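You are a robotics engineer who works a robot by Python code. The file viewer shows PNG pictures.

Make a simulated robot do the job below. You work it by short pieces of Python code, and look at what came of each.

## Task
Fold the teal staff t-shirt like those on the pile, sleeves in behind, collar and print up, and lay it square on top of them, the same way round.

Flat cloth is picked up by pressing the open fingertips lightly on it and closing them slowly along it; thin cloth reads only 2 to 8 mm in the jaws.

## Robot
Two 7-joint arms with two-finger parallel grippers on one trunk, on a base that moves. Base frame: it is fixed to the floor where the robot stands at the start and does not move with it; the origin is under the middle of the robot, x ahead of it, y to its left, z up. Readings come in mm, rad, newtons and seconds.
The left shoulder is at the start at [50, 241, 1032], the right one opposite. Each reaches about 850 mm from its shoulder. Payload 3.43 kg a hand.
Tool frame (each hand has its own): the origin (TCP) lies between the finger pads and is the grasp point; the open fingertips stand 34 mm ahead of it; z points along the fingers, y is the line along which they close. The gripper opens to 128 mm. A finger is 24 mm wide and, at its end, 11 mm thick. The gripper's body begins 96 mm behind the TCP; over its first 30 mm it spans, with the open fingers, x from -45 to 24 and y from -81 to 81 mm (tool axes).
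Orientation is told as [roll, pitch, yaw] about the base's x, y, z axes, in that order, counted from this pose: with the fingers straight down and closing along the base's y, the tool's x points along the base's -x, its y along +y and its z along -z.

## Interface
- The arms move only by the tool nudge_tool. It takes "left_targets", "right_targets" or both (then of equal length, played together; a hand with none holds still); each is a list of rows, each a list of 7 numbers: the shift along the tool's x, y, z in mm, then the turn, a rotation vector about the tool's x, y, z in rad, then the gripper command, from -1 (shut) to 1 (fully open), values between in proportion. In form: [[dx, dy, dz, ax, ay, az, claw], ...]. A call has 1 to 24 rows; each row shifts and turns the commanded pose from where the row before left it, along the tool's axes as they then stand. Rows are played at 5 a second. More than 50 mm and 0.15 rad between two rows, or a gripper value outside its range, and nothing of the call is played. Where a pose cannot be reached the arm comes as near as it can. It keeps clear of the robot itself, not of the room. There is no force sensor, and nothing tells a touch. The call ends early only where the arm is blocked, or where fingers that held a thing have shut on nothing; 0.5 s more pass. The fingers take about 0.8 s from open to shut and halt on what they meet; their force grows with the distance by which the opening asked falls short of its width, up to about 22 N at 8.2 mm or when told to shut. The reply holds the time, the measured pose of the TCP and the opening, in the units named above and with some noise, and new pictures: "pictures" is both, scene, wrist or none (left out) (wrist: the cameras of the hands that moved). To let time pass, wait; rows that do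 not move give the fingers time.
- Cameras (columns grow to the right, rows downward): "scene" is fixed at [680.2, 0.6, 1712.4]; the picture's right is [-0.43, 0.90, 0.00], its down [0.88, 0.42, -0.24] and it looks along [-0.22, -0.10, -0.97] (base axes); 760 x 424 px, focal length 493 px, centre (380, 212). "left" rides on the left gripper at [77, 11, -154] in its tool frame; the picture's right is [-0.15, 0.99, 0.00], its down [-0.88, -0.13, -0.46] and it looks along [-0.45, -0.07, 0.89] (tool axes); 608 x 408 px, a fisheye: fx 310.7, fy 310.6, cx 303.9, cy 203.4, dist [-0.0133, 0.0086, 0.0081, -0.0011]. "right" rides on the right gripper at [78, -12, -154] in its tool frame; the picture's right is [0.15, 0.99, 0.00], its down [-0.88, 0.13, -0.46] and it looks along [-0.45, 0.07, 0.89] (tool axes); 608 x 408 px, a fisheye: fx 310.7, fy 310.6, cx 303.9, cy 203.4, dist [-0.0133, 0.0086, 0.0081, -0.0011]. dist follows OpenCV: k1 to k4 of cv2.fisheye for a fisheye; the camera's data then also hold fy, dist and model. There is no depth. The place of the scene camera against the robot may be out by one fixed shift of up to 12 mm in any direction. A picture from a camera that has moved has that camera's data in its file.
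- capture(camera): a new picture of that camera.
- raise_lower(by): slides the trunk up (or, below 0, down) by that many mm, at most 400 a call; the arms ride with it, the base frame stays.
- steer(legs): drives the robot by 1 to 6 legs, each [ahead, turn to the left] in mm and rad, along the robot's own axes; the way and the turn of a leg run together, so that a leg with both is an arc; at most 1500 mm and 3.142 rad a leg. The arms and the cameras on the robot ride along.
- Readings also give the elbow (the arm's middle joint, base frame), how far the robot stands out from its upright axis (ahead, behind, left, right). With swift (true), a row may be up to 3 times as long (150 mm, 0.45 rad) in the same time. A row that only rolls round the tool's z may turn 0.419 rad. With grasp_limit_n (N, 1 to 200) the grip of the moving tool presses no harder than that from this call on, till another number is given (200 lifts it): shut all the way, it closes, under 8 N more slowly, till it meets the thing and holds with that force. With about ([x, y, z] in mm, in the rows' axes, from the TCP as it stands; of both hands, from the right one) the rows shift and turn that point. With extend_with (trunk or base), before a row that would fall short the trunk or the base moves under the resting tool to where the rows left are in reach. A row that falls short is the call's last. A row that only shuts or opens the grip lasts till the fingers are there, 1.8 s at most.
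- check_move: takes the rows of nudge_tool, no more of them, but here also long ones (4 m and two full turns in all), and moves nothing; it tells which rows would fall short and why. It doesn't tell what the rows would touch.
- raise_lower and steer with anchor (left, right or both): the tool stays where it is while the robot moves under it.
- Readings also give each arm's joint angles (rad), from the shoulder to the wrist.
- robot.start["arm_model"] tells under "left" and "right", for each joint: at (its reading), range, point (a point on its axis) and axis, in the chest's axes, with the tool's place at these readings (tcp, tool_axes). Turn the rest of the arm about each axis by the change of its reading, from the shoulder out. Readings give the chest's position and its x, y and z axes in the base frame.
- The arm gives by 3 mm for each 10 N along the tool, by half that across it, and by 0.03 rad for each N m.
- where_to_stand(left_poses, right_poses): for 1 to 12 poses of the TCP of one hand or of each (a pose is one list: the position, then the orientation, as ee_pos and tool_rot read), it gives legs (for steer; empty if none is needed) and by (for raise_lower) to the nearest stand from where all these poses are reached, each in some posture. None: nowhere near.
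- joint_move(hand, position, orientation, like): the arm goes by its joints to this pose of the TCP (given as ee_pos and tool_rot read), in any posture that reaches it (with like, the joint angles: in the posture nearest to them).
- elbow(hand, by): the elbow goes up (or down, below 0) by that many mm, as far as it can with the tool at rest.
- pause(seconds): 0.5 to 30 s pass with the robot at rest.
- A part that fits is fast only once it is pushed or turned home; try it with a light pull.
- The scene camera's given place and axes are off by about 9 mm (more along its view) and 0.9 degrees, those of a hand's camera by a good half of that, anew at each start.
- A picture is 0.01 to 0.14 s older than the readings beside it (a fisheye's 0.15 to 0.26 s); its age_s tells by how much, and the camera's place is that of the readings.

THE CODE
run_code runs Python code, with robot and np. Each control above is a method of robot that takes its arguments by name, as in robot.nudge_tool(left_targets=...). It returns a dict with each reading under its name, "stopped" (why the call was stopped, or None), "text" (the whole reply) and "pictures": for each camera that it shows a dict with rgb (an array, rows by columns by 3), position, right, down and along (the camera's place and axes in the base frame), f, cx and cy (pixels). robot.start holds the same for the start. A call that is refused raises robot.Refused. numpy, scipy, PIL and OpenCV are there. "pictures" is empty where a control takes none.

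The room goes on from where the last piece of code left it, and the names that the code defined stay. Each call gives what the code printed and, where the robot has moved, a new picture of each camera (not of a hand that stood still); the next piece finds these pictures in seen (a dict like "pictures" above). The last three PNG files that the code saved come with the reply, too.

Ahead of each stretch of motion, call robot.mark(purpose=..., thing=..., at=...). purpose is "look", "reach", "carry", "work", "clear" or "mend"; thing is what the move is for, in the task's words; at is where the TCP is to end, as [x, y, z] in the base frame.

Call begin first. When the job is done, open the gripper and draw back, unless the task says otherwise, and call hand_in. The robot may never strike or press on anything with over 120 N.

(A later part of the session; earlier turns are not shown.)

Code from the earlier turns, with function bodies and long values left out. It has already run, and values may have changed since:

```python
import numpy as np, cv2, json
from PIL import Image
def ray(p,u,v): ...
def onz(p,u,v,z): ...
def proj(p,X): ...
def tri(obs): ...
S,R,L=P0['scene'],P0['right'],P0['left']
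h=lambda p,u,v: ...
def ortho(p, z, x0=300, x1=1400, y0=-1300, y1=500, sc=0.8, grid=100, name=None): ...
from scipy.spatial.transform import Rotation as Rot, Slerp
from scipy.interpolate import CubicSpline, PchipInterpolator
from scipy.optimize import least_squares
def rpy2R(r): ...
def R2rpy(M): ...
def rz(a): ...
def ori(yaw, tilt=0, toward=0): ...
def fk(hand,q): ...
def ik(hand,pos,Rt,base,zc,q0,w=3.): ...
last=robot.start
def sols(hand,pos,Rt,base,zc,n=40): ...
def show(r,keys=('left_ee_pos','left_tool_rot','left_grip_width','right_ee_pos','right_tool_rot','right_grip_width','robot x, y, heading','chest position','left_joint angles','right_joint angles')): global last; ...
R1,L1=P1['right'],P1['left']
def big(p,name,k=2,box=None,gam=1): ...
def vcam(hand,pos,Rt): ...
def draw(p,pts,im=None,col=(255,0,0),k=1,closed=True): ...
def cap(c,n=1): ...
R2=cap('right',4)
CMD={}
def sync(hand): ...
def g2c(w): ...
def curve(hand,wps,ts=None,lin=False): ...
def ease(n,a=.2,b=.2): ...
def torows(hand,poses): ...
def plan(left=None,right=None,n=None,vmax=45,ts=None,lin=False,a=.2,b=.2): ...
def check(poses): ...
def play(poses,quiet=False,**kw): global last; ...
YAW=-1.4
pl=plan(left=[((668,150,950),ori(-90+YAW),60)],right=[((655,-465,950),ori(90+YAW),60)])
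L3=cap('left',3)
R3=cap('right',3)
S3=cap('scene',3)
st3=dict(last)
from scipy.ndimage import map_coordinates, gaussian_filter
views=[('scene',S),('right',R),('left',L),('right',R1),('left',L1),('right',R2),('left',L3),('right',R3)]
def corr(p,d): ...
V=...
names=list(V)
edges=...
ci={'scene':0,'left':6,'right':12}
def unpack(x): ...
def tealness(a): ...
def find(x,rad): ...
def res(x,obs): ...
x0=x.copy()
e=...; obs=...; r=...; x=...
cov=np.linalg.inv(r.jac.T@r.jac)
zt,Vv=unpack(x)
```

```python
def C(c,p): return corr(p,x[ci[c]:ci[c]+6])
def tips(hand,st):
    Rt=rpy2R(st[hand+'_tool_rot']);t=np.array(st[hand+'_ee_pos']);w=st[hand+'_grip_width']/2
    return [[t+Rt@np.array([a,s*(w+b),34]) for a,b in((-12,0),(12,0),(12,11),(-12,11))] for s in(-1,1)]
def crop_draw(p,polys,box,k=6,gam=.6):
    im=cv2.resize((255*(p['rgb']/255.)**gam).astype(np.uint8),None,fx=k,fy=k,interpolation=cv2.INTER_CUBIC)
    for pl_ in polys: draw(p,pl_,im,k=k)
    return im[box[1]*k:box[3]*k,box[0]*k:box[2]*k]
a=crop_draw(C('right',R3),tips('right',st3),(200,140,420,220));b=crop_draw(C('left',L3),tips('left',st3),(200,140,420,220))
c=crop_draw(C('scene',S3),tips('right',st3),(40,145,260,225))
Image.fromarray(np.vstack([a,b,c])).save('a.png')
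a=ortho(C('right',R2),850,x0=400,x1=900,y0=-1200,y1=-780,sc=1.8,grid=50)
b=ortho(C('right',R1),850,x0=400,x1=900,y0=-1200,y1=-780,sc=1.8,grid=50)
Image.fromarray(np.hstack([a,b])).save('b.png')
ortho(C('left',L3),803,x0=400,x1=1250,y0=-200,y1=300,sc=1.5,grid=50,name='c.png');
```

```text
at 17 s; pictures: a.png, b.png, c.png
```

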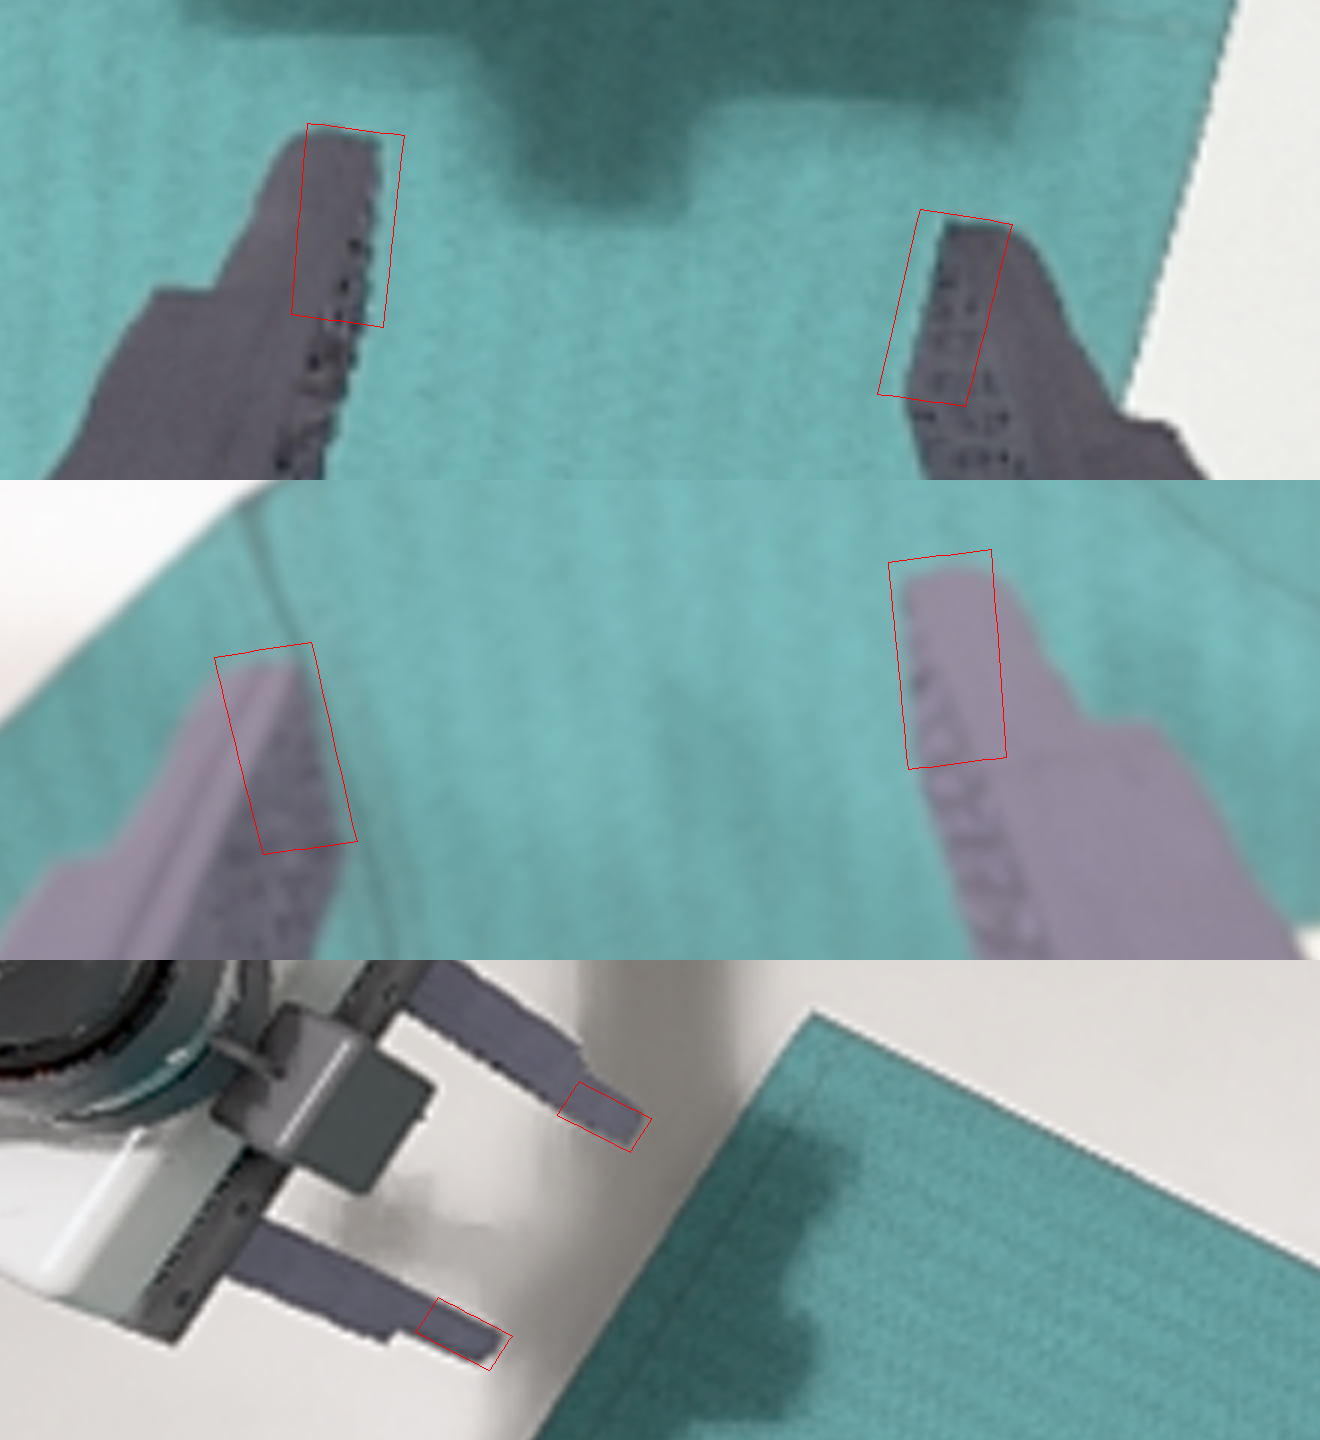

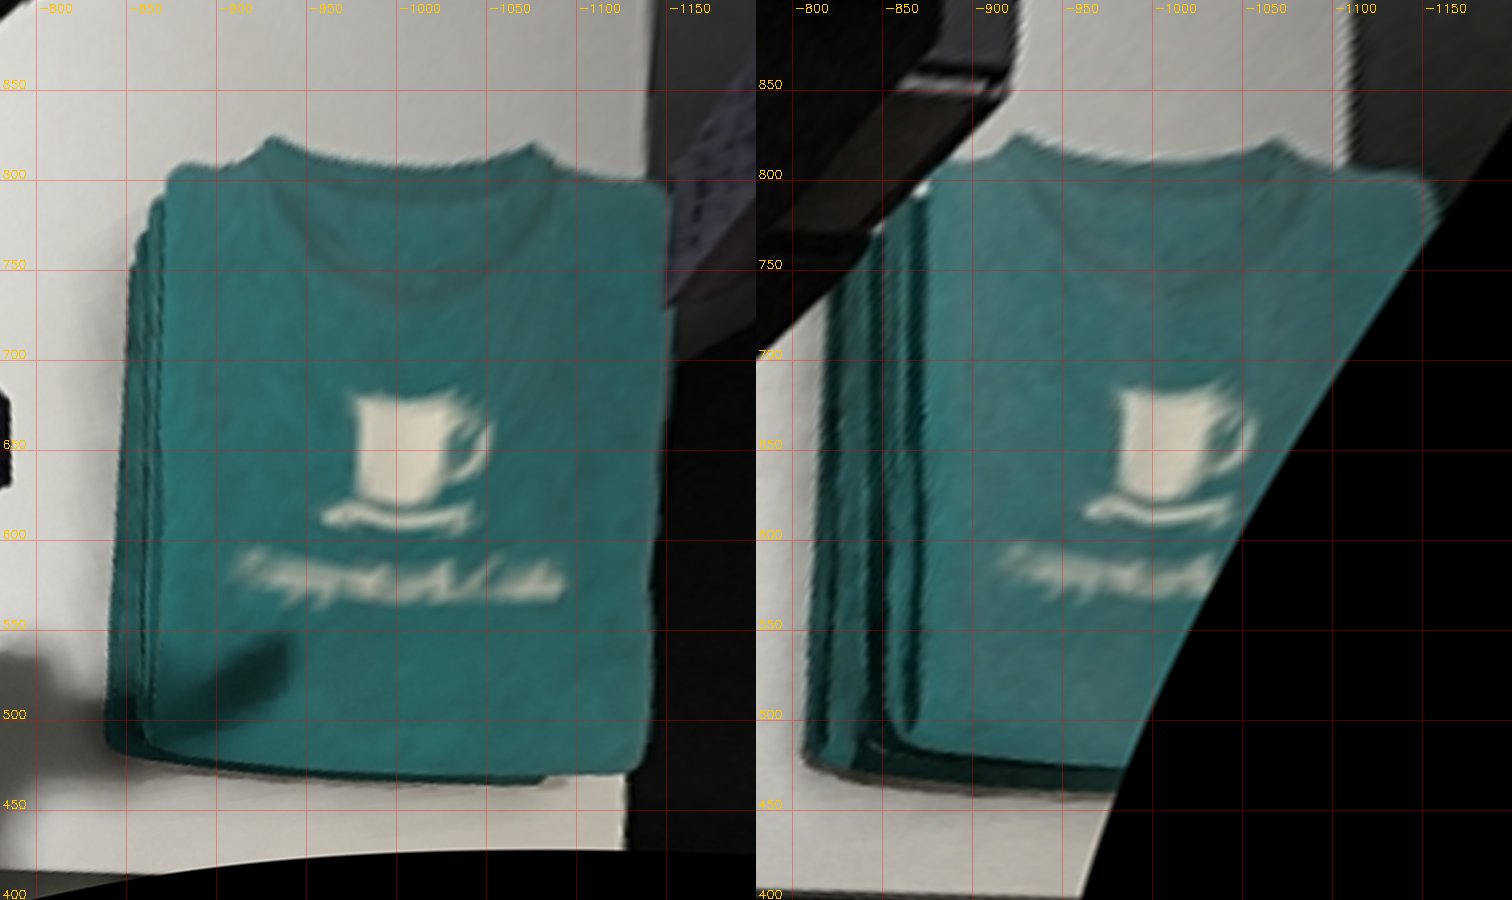

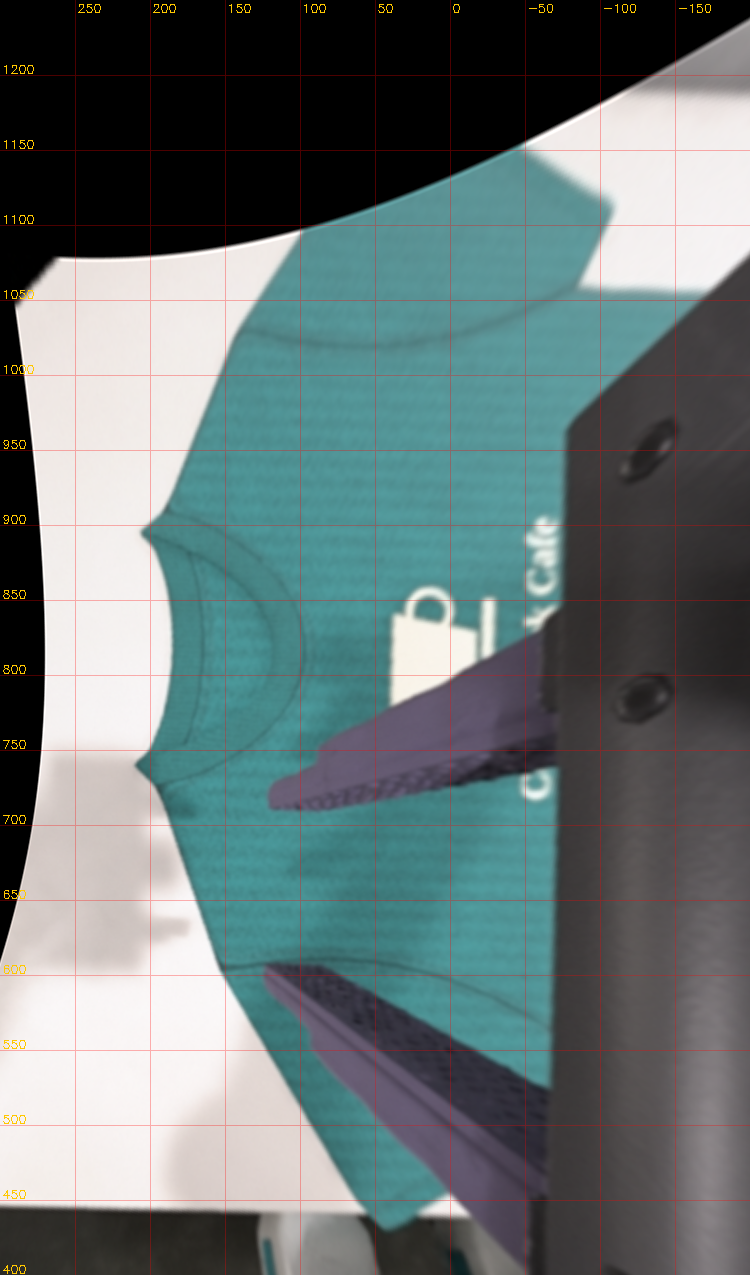

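```python
YAW=-1.6
GL=np.array([678.5,152]);GR=np.array([660.5,-473])
play(plan(left=[((*GL,880),ori(-90+YAW),60),((*GL,848),)],right=[((*GR,880),ori(90+YAW),60),((*GR,848),)],n=6,b=.7))
L4=cap('left',2);R4=cap('right',2);st4=dict(last)
play(plan(left=[((*GL,839),)],right=[((*GR,839),)],n=2))
```

```text
left [678.3, 152.9, 847.3] err [-0.2  0.9 -0.7] [-0.002  0.002  0.006] grip 61.6 q [1.773, 0.88, -1.73, 1.314, 1.698, -1.602, -1.108]
right [659.2, -473.7, 845.9] err [-1.3 -0.7 -2.1] [0.    0.009 0.005] grip 58.9 q [1.772, 0.668, -1.745, 1.281, 1.74, -1.576, -1.009]
t 18.7 chest [118.0, -175.9, 1032.1] stopped None
left [678.7, 152.1, 838.4] err [ 0.2  0.1 -0.6] [-0.002  0.002 -0.003] grip 57.8 q [1.754, 0.88, -1.73, 1.316, 1.691, -1.587, -1.115]
right [659.5, -473.8, 837.7] err [-1.  -0.8 -1.3] [0.    0.009 0.005] grip 58.9 q [1.756, 0.67, -1.747, 1.286, 1.731, -1.562, -1.005]
t 19.8 chest [118.0, -176.0, 1032.1] stopped None
at 20 s; pictures: scene, right, left
```

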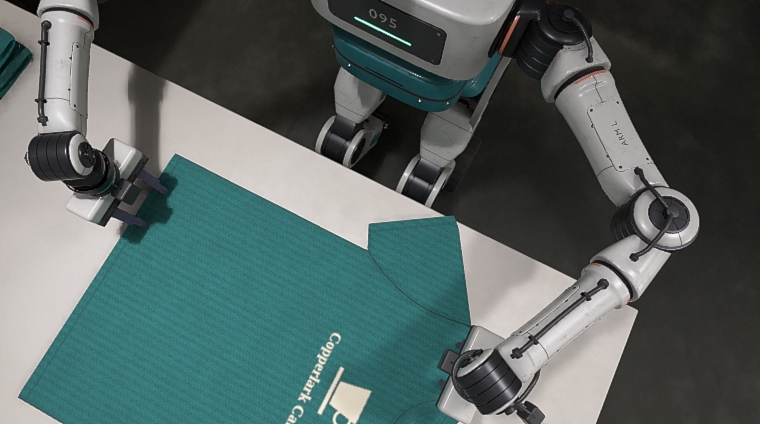

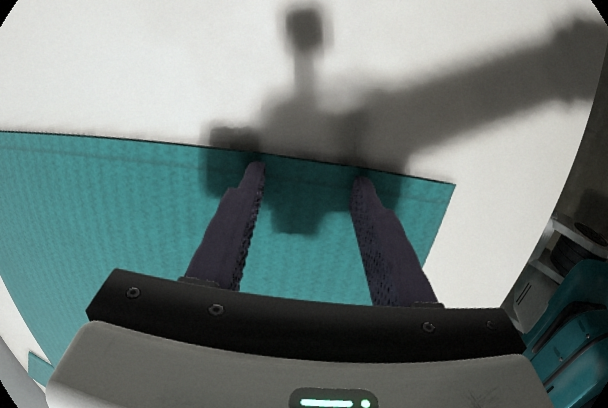

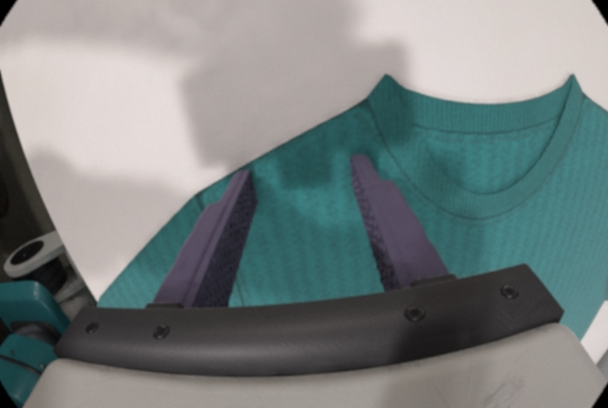

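```python
L5=cap('left',2);R5=cap('right',2)
views+= [('left',L5),('right',R5)]
for rad in(5,3):
    obs=find(x,rad); r=least_squares(res,x,args=(obs,),loss='soft_l1',x_scale='jac'); x=r.x
print(x[18],x[:18].reshape(3,6).round(4))
play(plan(left=[((*GL,835.5),)],right=[((*GR,836.5),)],n=2))
```

```text
800.8394906753184 [[-1.99430e+00  1.04924e+01  6.90910e+00 -2.70000e-03  1.23000e-02
  -5.00000e-04]
 [ 2.26110e+00  1.79280e+00  4.28920e+00  5.10000e-03 -5.80000e-03
  -2.50000e-03]
 [-2.31220e+00 -5.33050e+00 -8.44020e+00 -7.50000e-03 -1.40000e-03
  -3.30000e-03]]
left [678.5, 151.9, 836.5] err [ 0.  -0.1  1. ] [-0.004  0.    -0.003] grip 60.0 q [1.749, 0.881, -1.728, 1.319, 1.688, -1.58, -1.114]
right [659.5, -473.8, 836.7] err [-1.  -0.8  0.2] [0.    0.007 0.005] grip 58.9 q [1.752, 0.672, -1.745, 1.286, 1.728, -1.559, -1.005]
t 20.7 chest [117.6, -176.0, 1032.2] stopped None
at 21 s; pictures: scene
```

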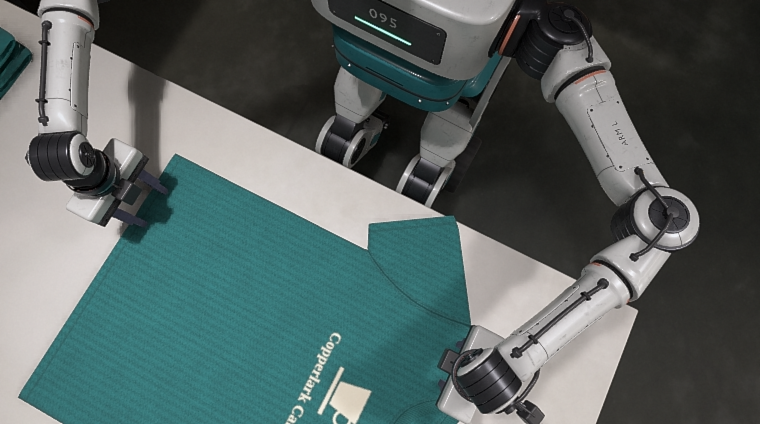

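```python
robot.mark(purpose='work',thing='teal staff t-shirt (pinch the fold line)',at=[678,152,836])
play(plan(left=[((*GL,835.5),None,0)],right=[((*GR,836),None,0)],n=10,a=0,b=0))
L6=cap('left',2);R6=cap('right',2)
a=crop_draw(L6,[],(180,60,440,300),3);b=crop_draw(R6,[],(180,60,440,300),3)
Image.fromarray(np.hstack([a,b])).save('a.png')
```

```text
left [678.0, 152.0, 836.5] err [-0.5  0.   1. ] [ 0.002 -0.002 -0.003] grip 7.2 q [1.749, 0.883, -1.726, 1.325, 1.682, -1.581, -1.11]
right [659.2, -472.8, 837.0] err [-1.3  0.2  1. ] [-0.007  0.005  0.002] grip 6.1 q [1.754, 0.668, -1.745, 1.292, 1.723, -1.56, -0.995]
t 29.7 chest [117.6, -176.0, 1032.1] stopped None
at 30 s; pictures: scene, right, left, a.png
```

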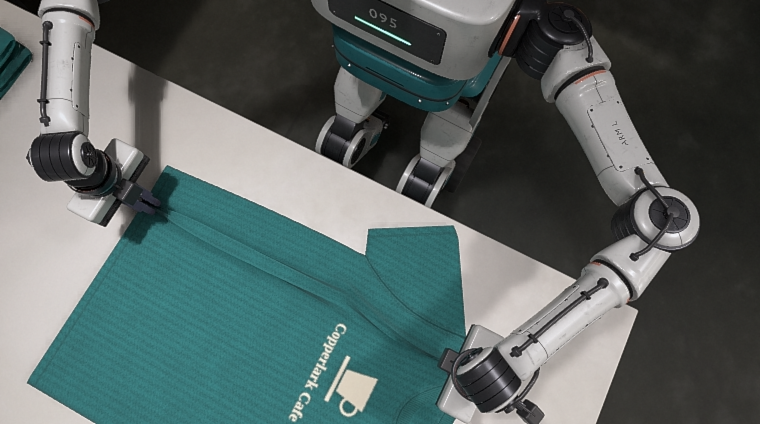

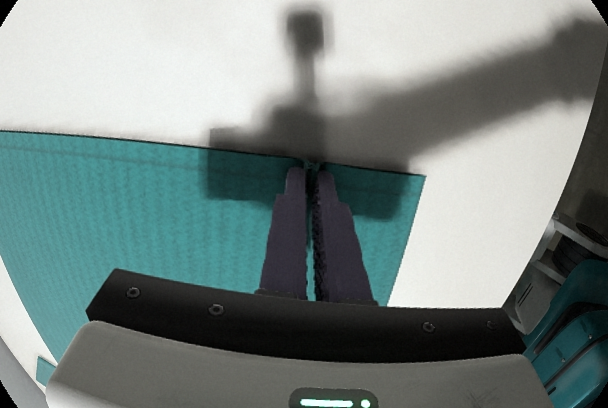

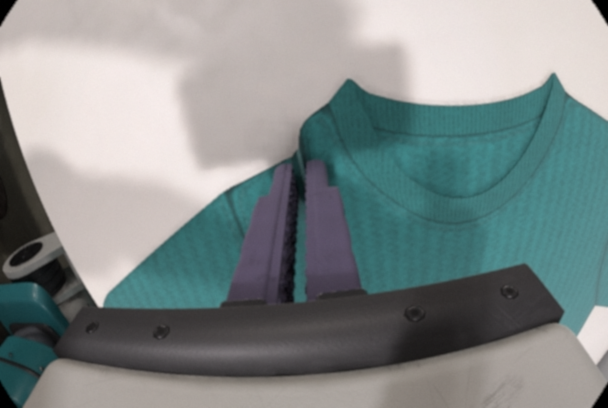

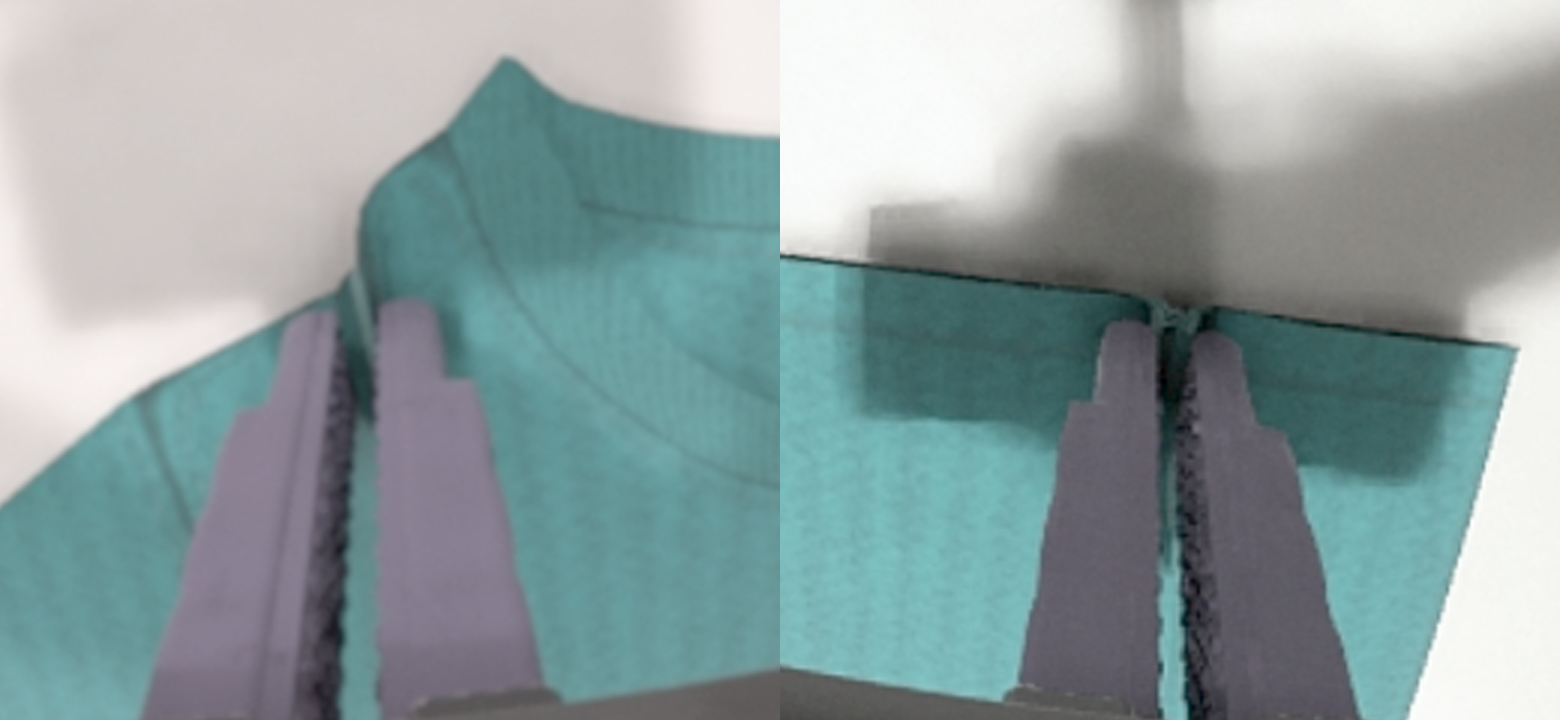

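```python
ZT=801.
def tp(tip,Rt,g=None): return (np.array(tip,float)-34*Rt[:,2],Rt,g)
U=rz(np.radians(YAW)); MID=(GL+GR)/2; HALF=np.linalg.norm(GL-GR)/2
def pair(seq,st=2):
    # seq of (x of the middle, tip height over table, tilt)
    l=[];r_=[]
    for s in seq:
        xx,hh,tl=s[:3]; g=s[3] if len(s)>3 else None
        c=np.array([MID[0],MID[1],ZT+hh])+U@np.array([xx-MID[0],0,0])
        l.append(tp(c+U@np.array([0,HALF+st,0]),ori(-90+YAW,tl,YAW),g)); r_.append(tp(c-U@np.array([0,HALF+st,0]),ori(90+YAW,tl,YAW),g))
    return dict(left=l,right=r_)
up=[(669,50,0),(660,200,15),(615,400,40),(540,520,55)]
dn=[(640,420,50),(815,235,40)]
bk=[(690,115,40),(570,12,40)]
check(plan(**pair(up+dn+bk)))
base=(118,-176,-.0594)
for hand in('left','right'):
    q=np.array(last[hand+'_joint angles'])
    for w in pair(up+dn+bk)[hand]:
        q,e,pts=ik(hand,w[0],w[1],base,1032,q);print(hand,w[0].round(0),round(e,1),q.round(2),pts[3].round(0))
```

```text
44 rows; every row is in reach
left [678. 154. 885.] 0.0 [ 1.83  0.87 -1.7   1.29  1.71 -1.68 -1.12] [259. 465.  53.]
left [ 660.  155. 1034.] 0.0 [ 2.09  0.95 -1.58  1.44  1.69 -1.79 -1.04] [220. 482.  97.]
left [ 602.  156. 1227.] 0.0 [ 2.42  0.98 -1.41  1.51  1.62 -1.87 -1.01] [172. 487. 145.]
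left [ 521.  158. 1341.] 0.0 [ 2.66  0.94 -1.31  1.48  1.59 -1.96 -1.01] [137. 481. 177.]
left [ 623.  156. 1243.] 0.0 [ 2.41  1.02 -1.41  1.58  1.54 -1.72 -1.  ] [166. 496. 135.]
left [ 802.  151. 1062.] 0.0 [ 1.99  0.84 -1.56  1.23  1.44 -1.33 -1.14] [253. 458.  91.]
left [677. 154. 942.] 0.1 [ 1.89  1.29 -1.63  1.98  1.28 -1.24 -0.8 ] [150. 534.  31.]
left [557. 157. 839.] 0.1 [ 1.75  1.67 -1.79  2.45  0.97 -1.1  -0.62] [ 40. 552.  -6.]
right [ 660. -475.  885.] 0.0 [ 1.83  0.66 -1.72  1.25  1.76 -1.65 -1.02] [ 299. -416.   63.]
right [ 642. -474. 1034.] 0.0 [ 2.09  0.75 -1.61  1.42  1.74 -1.73 -0.92] [ 259. -439.  117.]
right [ 584. -473. 1227.] 0.0 [ 2.42  0.81 -1.45  1.52  1.68 -1.79 -0.87] [ 200. -452.  173.]
right [ 503. -471. 1341.] 0.0 [ 2.65  0.8  -1.34  1.5   1.65 -1.87 -0.86] [ 155. -450.  204.]
right [ 605. -473. 1243.] 0.0 [ 2.41  0.85 -1.45  1.59  1.57 -1.65 -0.85] [ 195. -461.  165.]
right [ 784. -478. 1062.] 0.0 [ 2.    0.64 -1.6   1.2   1.45 -1.31 -1.02] [ 288. -410.  108.]
right [ 659. -475.  942.] 0.1 [ 1.9   1.04 -1.66  1.98  1.24 -1.25 -0.61] [ 214. -499.   53.]
right [ 539. -472.  839.] 0.1 [ 1.73  1.33 -1.79  2.47  0.88 -1.22 -0.32] [ 142. -538.   10.]
at 30 s; pictures: scene
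```

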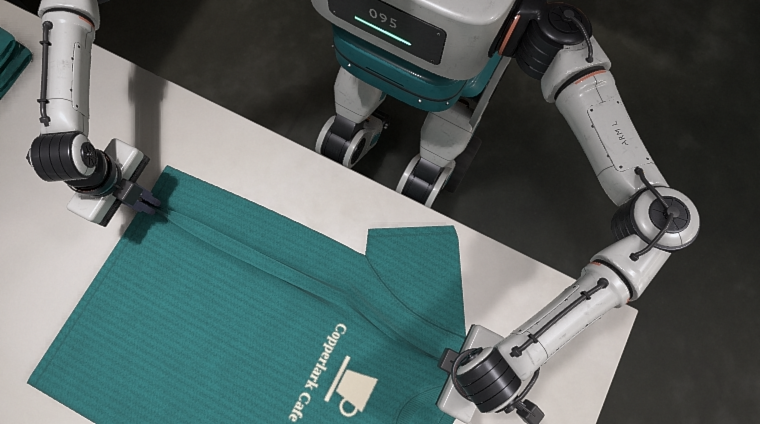

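```python
robot.mark(purpose='work',thing='teal staff t-shirt (fold the sides behind)',at=[660,155,1034])
play(plan(**pair(up[:2]),vmax=30,a=.4))
```

```text
left [660.7, 154.0, 1033.8] err [ 0.7 -0.5 -0. ] [0.004 0.002 0.004] grip 6.8 q [2.107, 0.949, -1.611, 1.436, 1.696, -1.78, -1.042]
right [642.4, -474.5, 1032.4] err [-0.  -0.  -1.4] [-0.005  0.007  0.002] grip 6.1 q [2.098, 0.75, -1.632, 1.419, 1.752, -1.721, -0.927]
t 32.0 chest [118.2, -176.0, 1032.2] stopped None
at 32 s; pictures: scene, right, left
```

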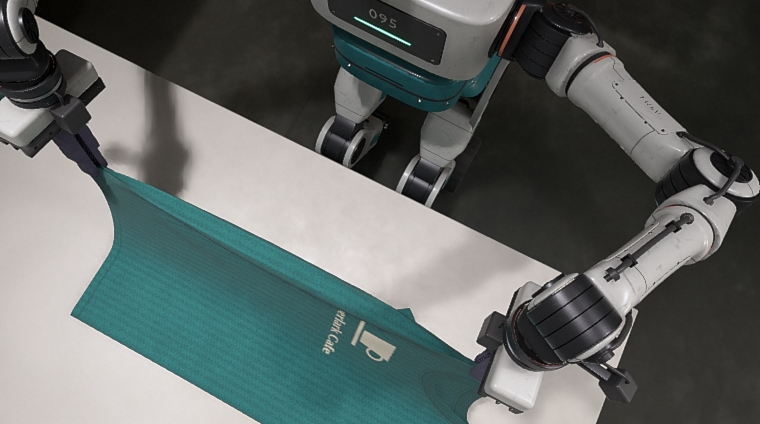

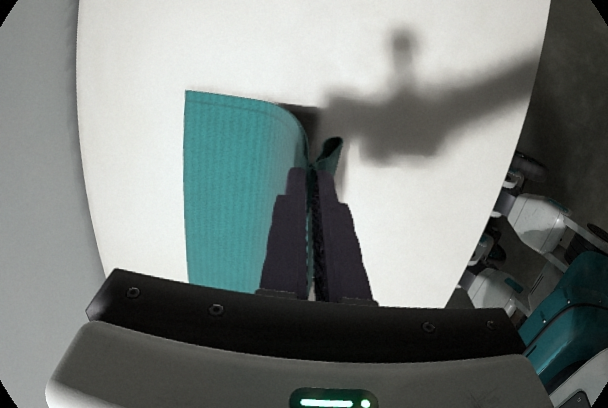

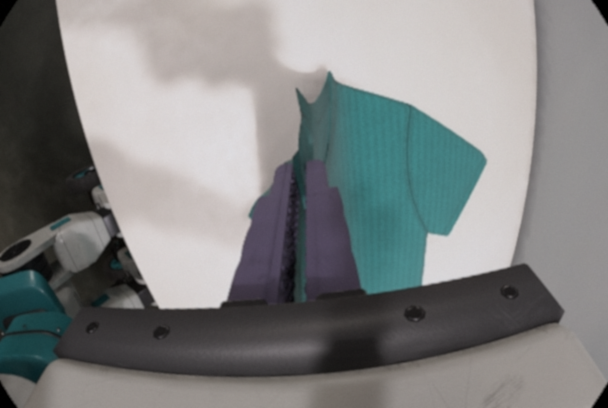

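```python
L7=cap('left',3);R7=cap('right',3);S7=cap('scene',3)
a=crop_draw(L7,[],(220,50,400,260),4);b=crop_draw(R7,[],(220,50,400,260),4)
Image.fromarray(np.hstack([a,b])).save('a.png')
big(S7,'b.png',3,(50,130,520,424),.8)
```

```text
at 33 s; pictures: a.png, b.png
```

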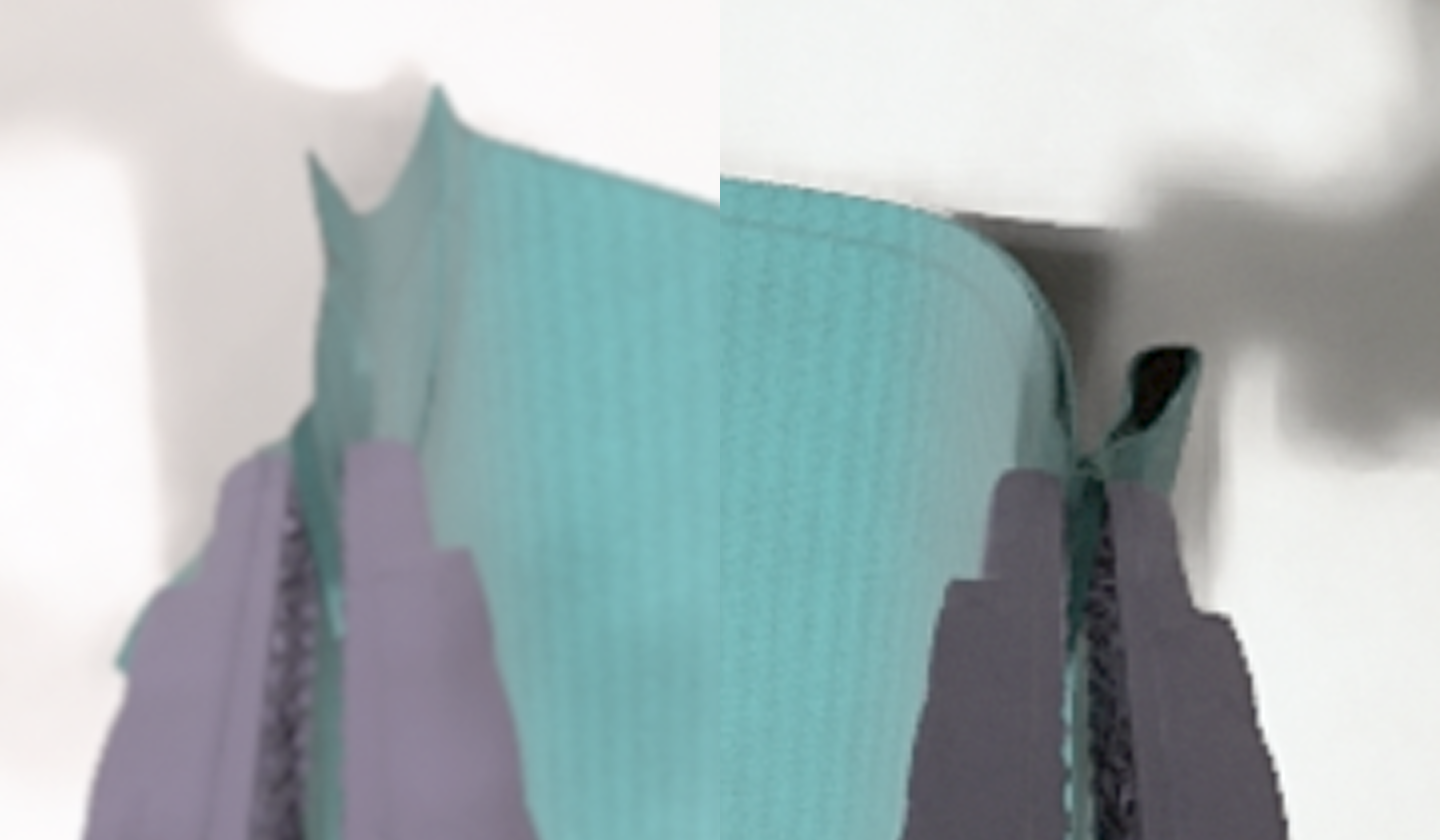

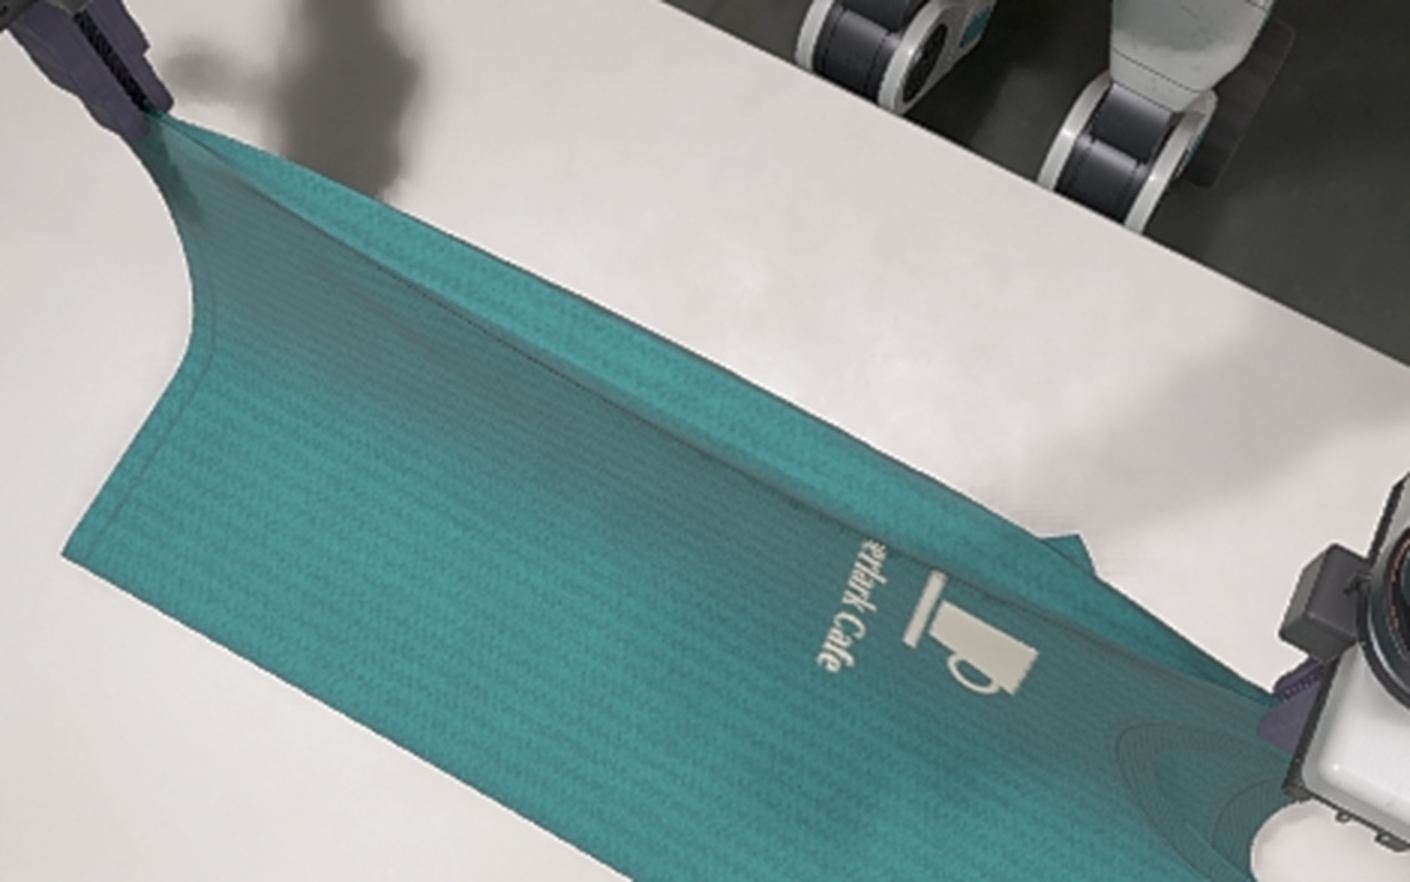

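```python
robot.mark(purpose='work',thing='teal staff t-shirt (fold the sides behind)',at=[521,158,1341])
play(plan(**pair(up[2:],st=3),vmax=30,a=.25,b=.45))
```

```text
left [521.2, 159.6, 1340.5] err [ 0.2  0.2 -0. ] [ 0.002  0.004 -0.003] grip 6.5 q [2.67, 0.944, -1.321, 1.47, 1.599, -1.953, -1.019]
right [505.2, -470.3, 1339.5] err [ 1.8  1.3 -1. ] [-0.005  0.007  0.   ] grip 5.3 q [2.665, 0.799, -1.379, 1.496, 1.669, -1.855, -0.869]
t 36.7 chest [118.2, -175.9, 1031.5] stopped None
at 37 s; pictures: scene, right, left
```

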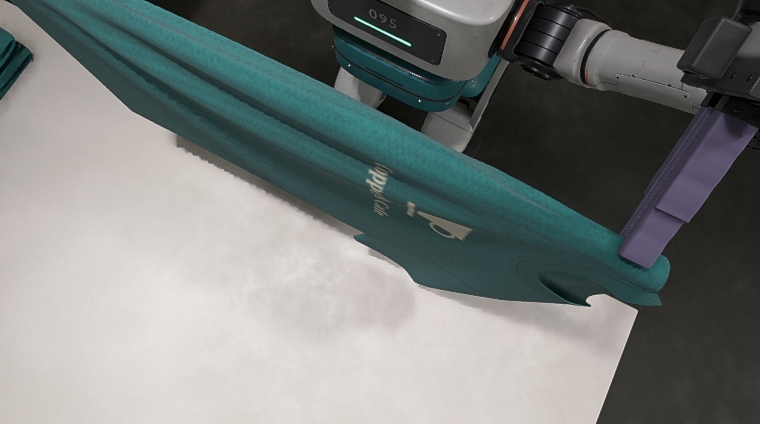

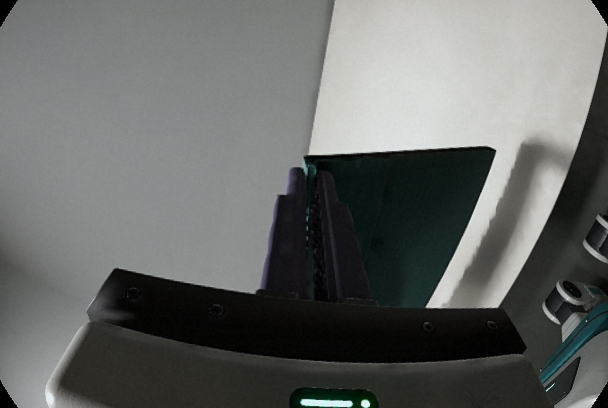

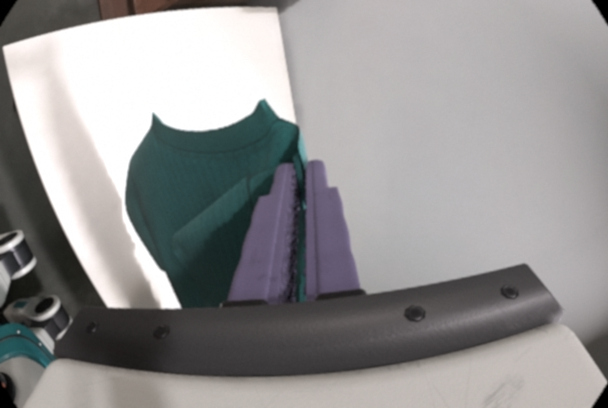

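```python
L8=cap('left',3);R8=cap('right',3);S8=cap('scene',3);st8=dict(last)
big(L8,'a.png',4,(90,70,350,320),.55);big(R8,'b.png',4,(280,120,540,320),.5);big(S8,'c.png',2,None,.7)
Sc=C('scene',S8)
for n,(u,v) in dict(tip=(415,281),low=(354,238),hem=(131,111)).items():
    print(n,[onz(Sc,u,v,z).round(0) for z in(801,830,880,950)])
print(tri([(Sc,131,111),(C('right',R8),495,150)]))
print(tri([(Sc,590,305),(C('left',L8),153,114)]),tri([(Sc,661,305),(C('left',L8),263,99)]))
```

```text
tip [array([574.,  31., 801.]), array([578.,  30., 830.]), array([584.,  28., 880.]), array([593.,  26., 950.])]
low [array([ 550., -104.,  801.]), array([ 555., -101.,  830.]), array([563., -95., 880.]), array([573., -87., 950.])]
hem [array([ 511., -613.,  801.]), array([ 517., -593.,  830.]), array([ 526., -559.,  880.]), array([ 540., -511.,  950.])]
(array([ 538. , -492.7,  969.8]), [7.7, 7.7])
(array([ 555.4,  211. , 1135.5]), [1.0, 1.0]) (array([ 565.3,  209.2, 1286.7]), [0.9, 0.9])
at 37 s; pictures: a.png, b.png, c.png
```

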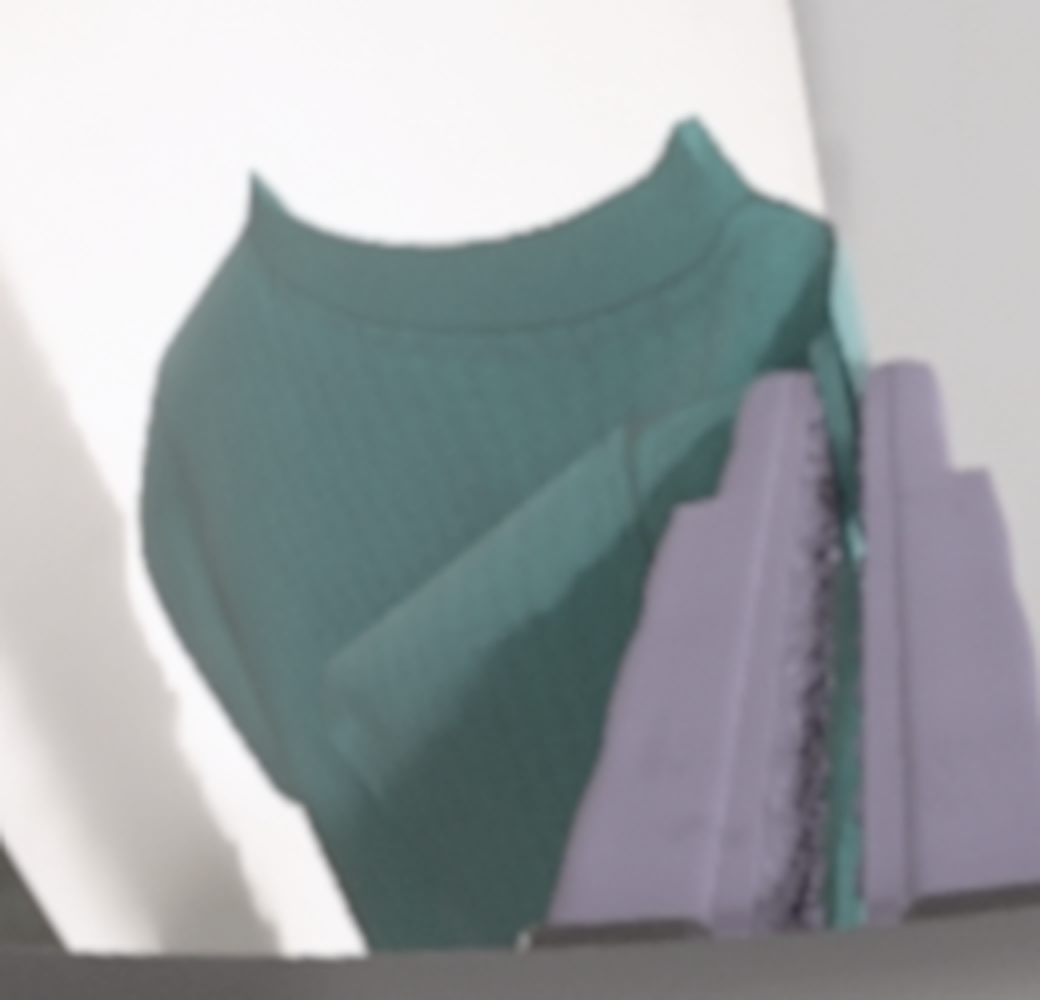

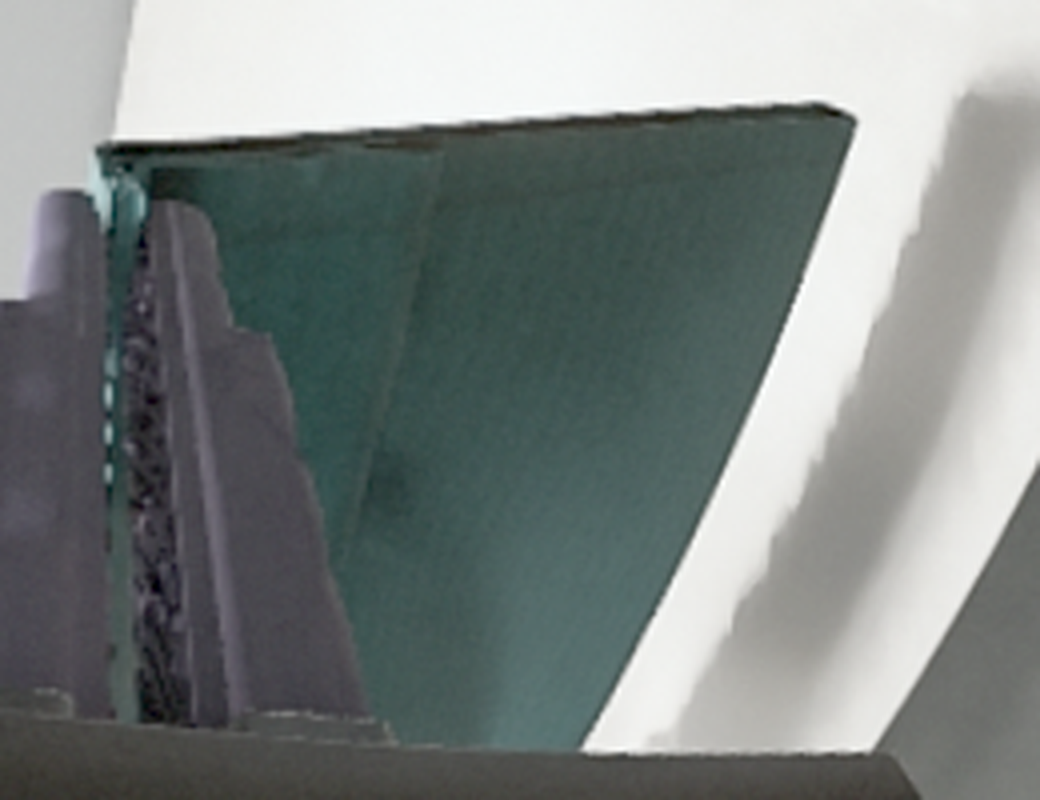

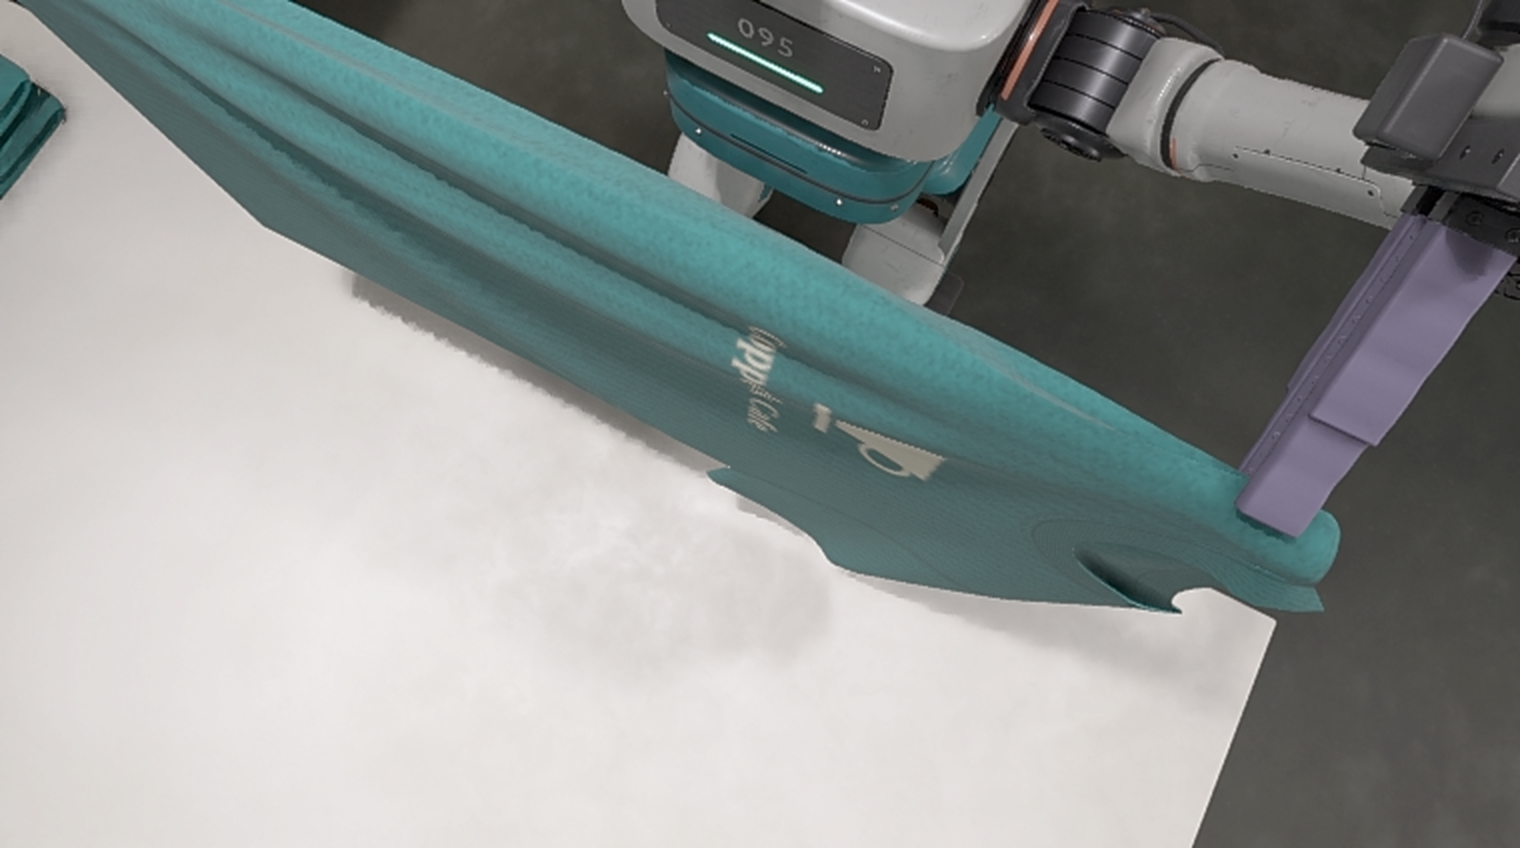

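```python
dn=[(590,521,55),(640,490,54),(740,385,50),(872,245,45)]
pl=plan(**pair(dn,st=3),vmax=26,a=.2,b=.25); check(pl)
robot.mark(purpose='work',thing='teal staff t-shirt (fold the sides behind)',at=pl['left'][-1][0].round().tolist())
play(pl)
```

```text
22 rows; every row is in reach
left [856.9, 149.5, 1069.4] err [ 0.2 -0.5 -0.6] [ 0.005 -0.006 -0.001] grip 6.5 q [1.953, 0.714, -1.56, 1.002, 1.417, -1.197, -1.232]
right [839.2, -480.3, 1068.0] err [ 0.1  0.7 -2. ] [-0.009  0.002  0.002] grip 5.3 q [1.963, 0.511, -1.616, 0.955, 1.436, -1.175, -1.127]
t 42.3 chest [118.1, -176.0, 1030.9] stopped None
at 42 s; pictures: scene, right, left
```

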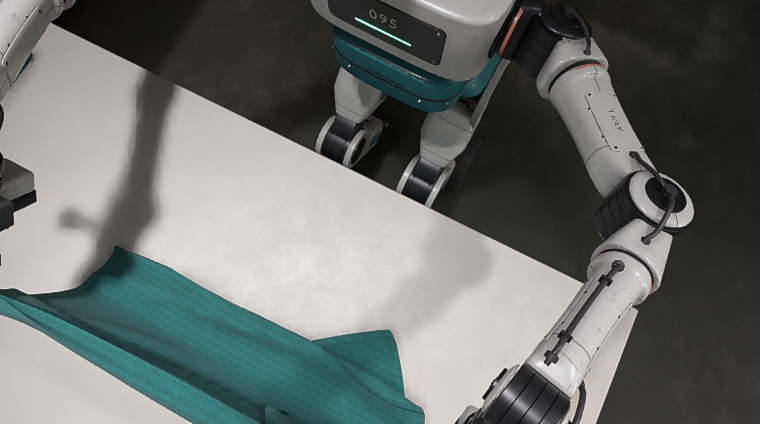

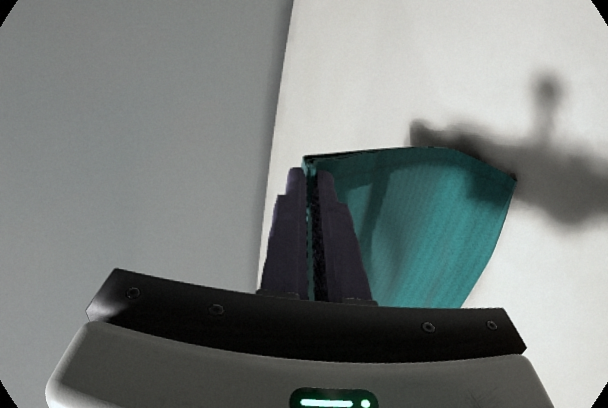

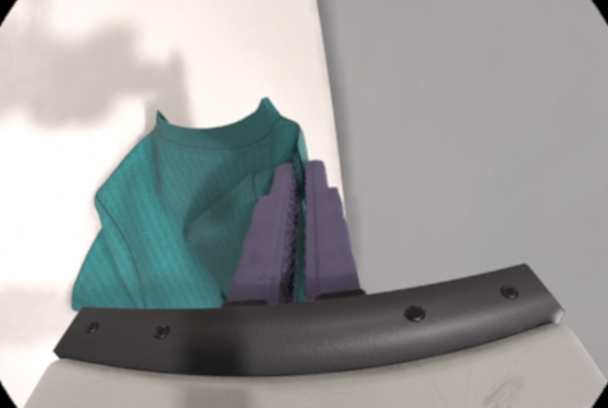

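```python
L9=cap('left',3);R9=cap('right',3);S9=cap('scene',3);st9=dict(last)
big(L9,'a.png',4,(50,70,350,320),.7);big(S9,'b.png',3,(0,220,480,424),.7)
a=ortho(C('scene',S9),804,x0=500,x1=1000,y0=-600,y1=300,sc=1.5,grid=50)
b=ortho(C('left',L9),804,x0=500,x1=1000,y0=-600,y1=300,sc=1.5,grid=50)
Image.fromarray(np.vstack([a,b])).save('c.png')
```

```text
at 43 s; pictures: a.png, b.png, c.png
```

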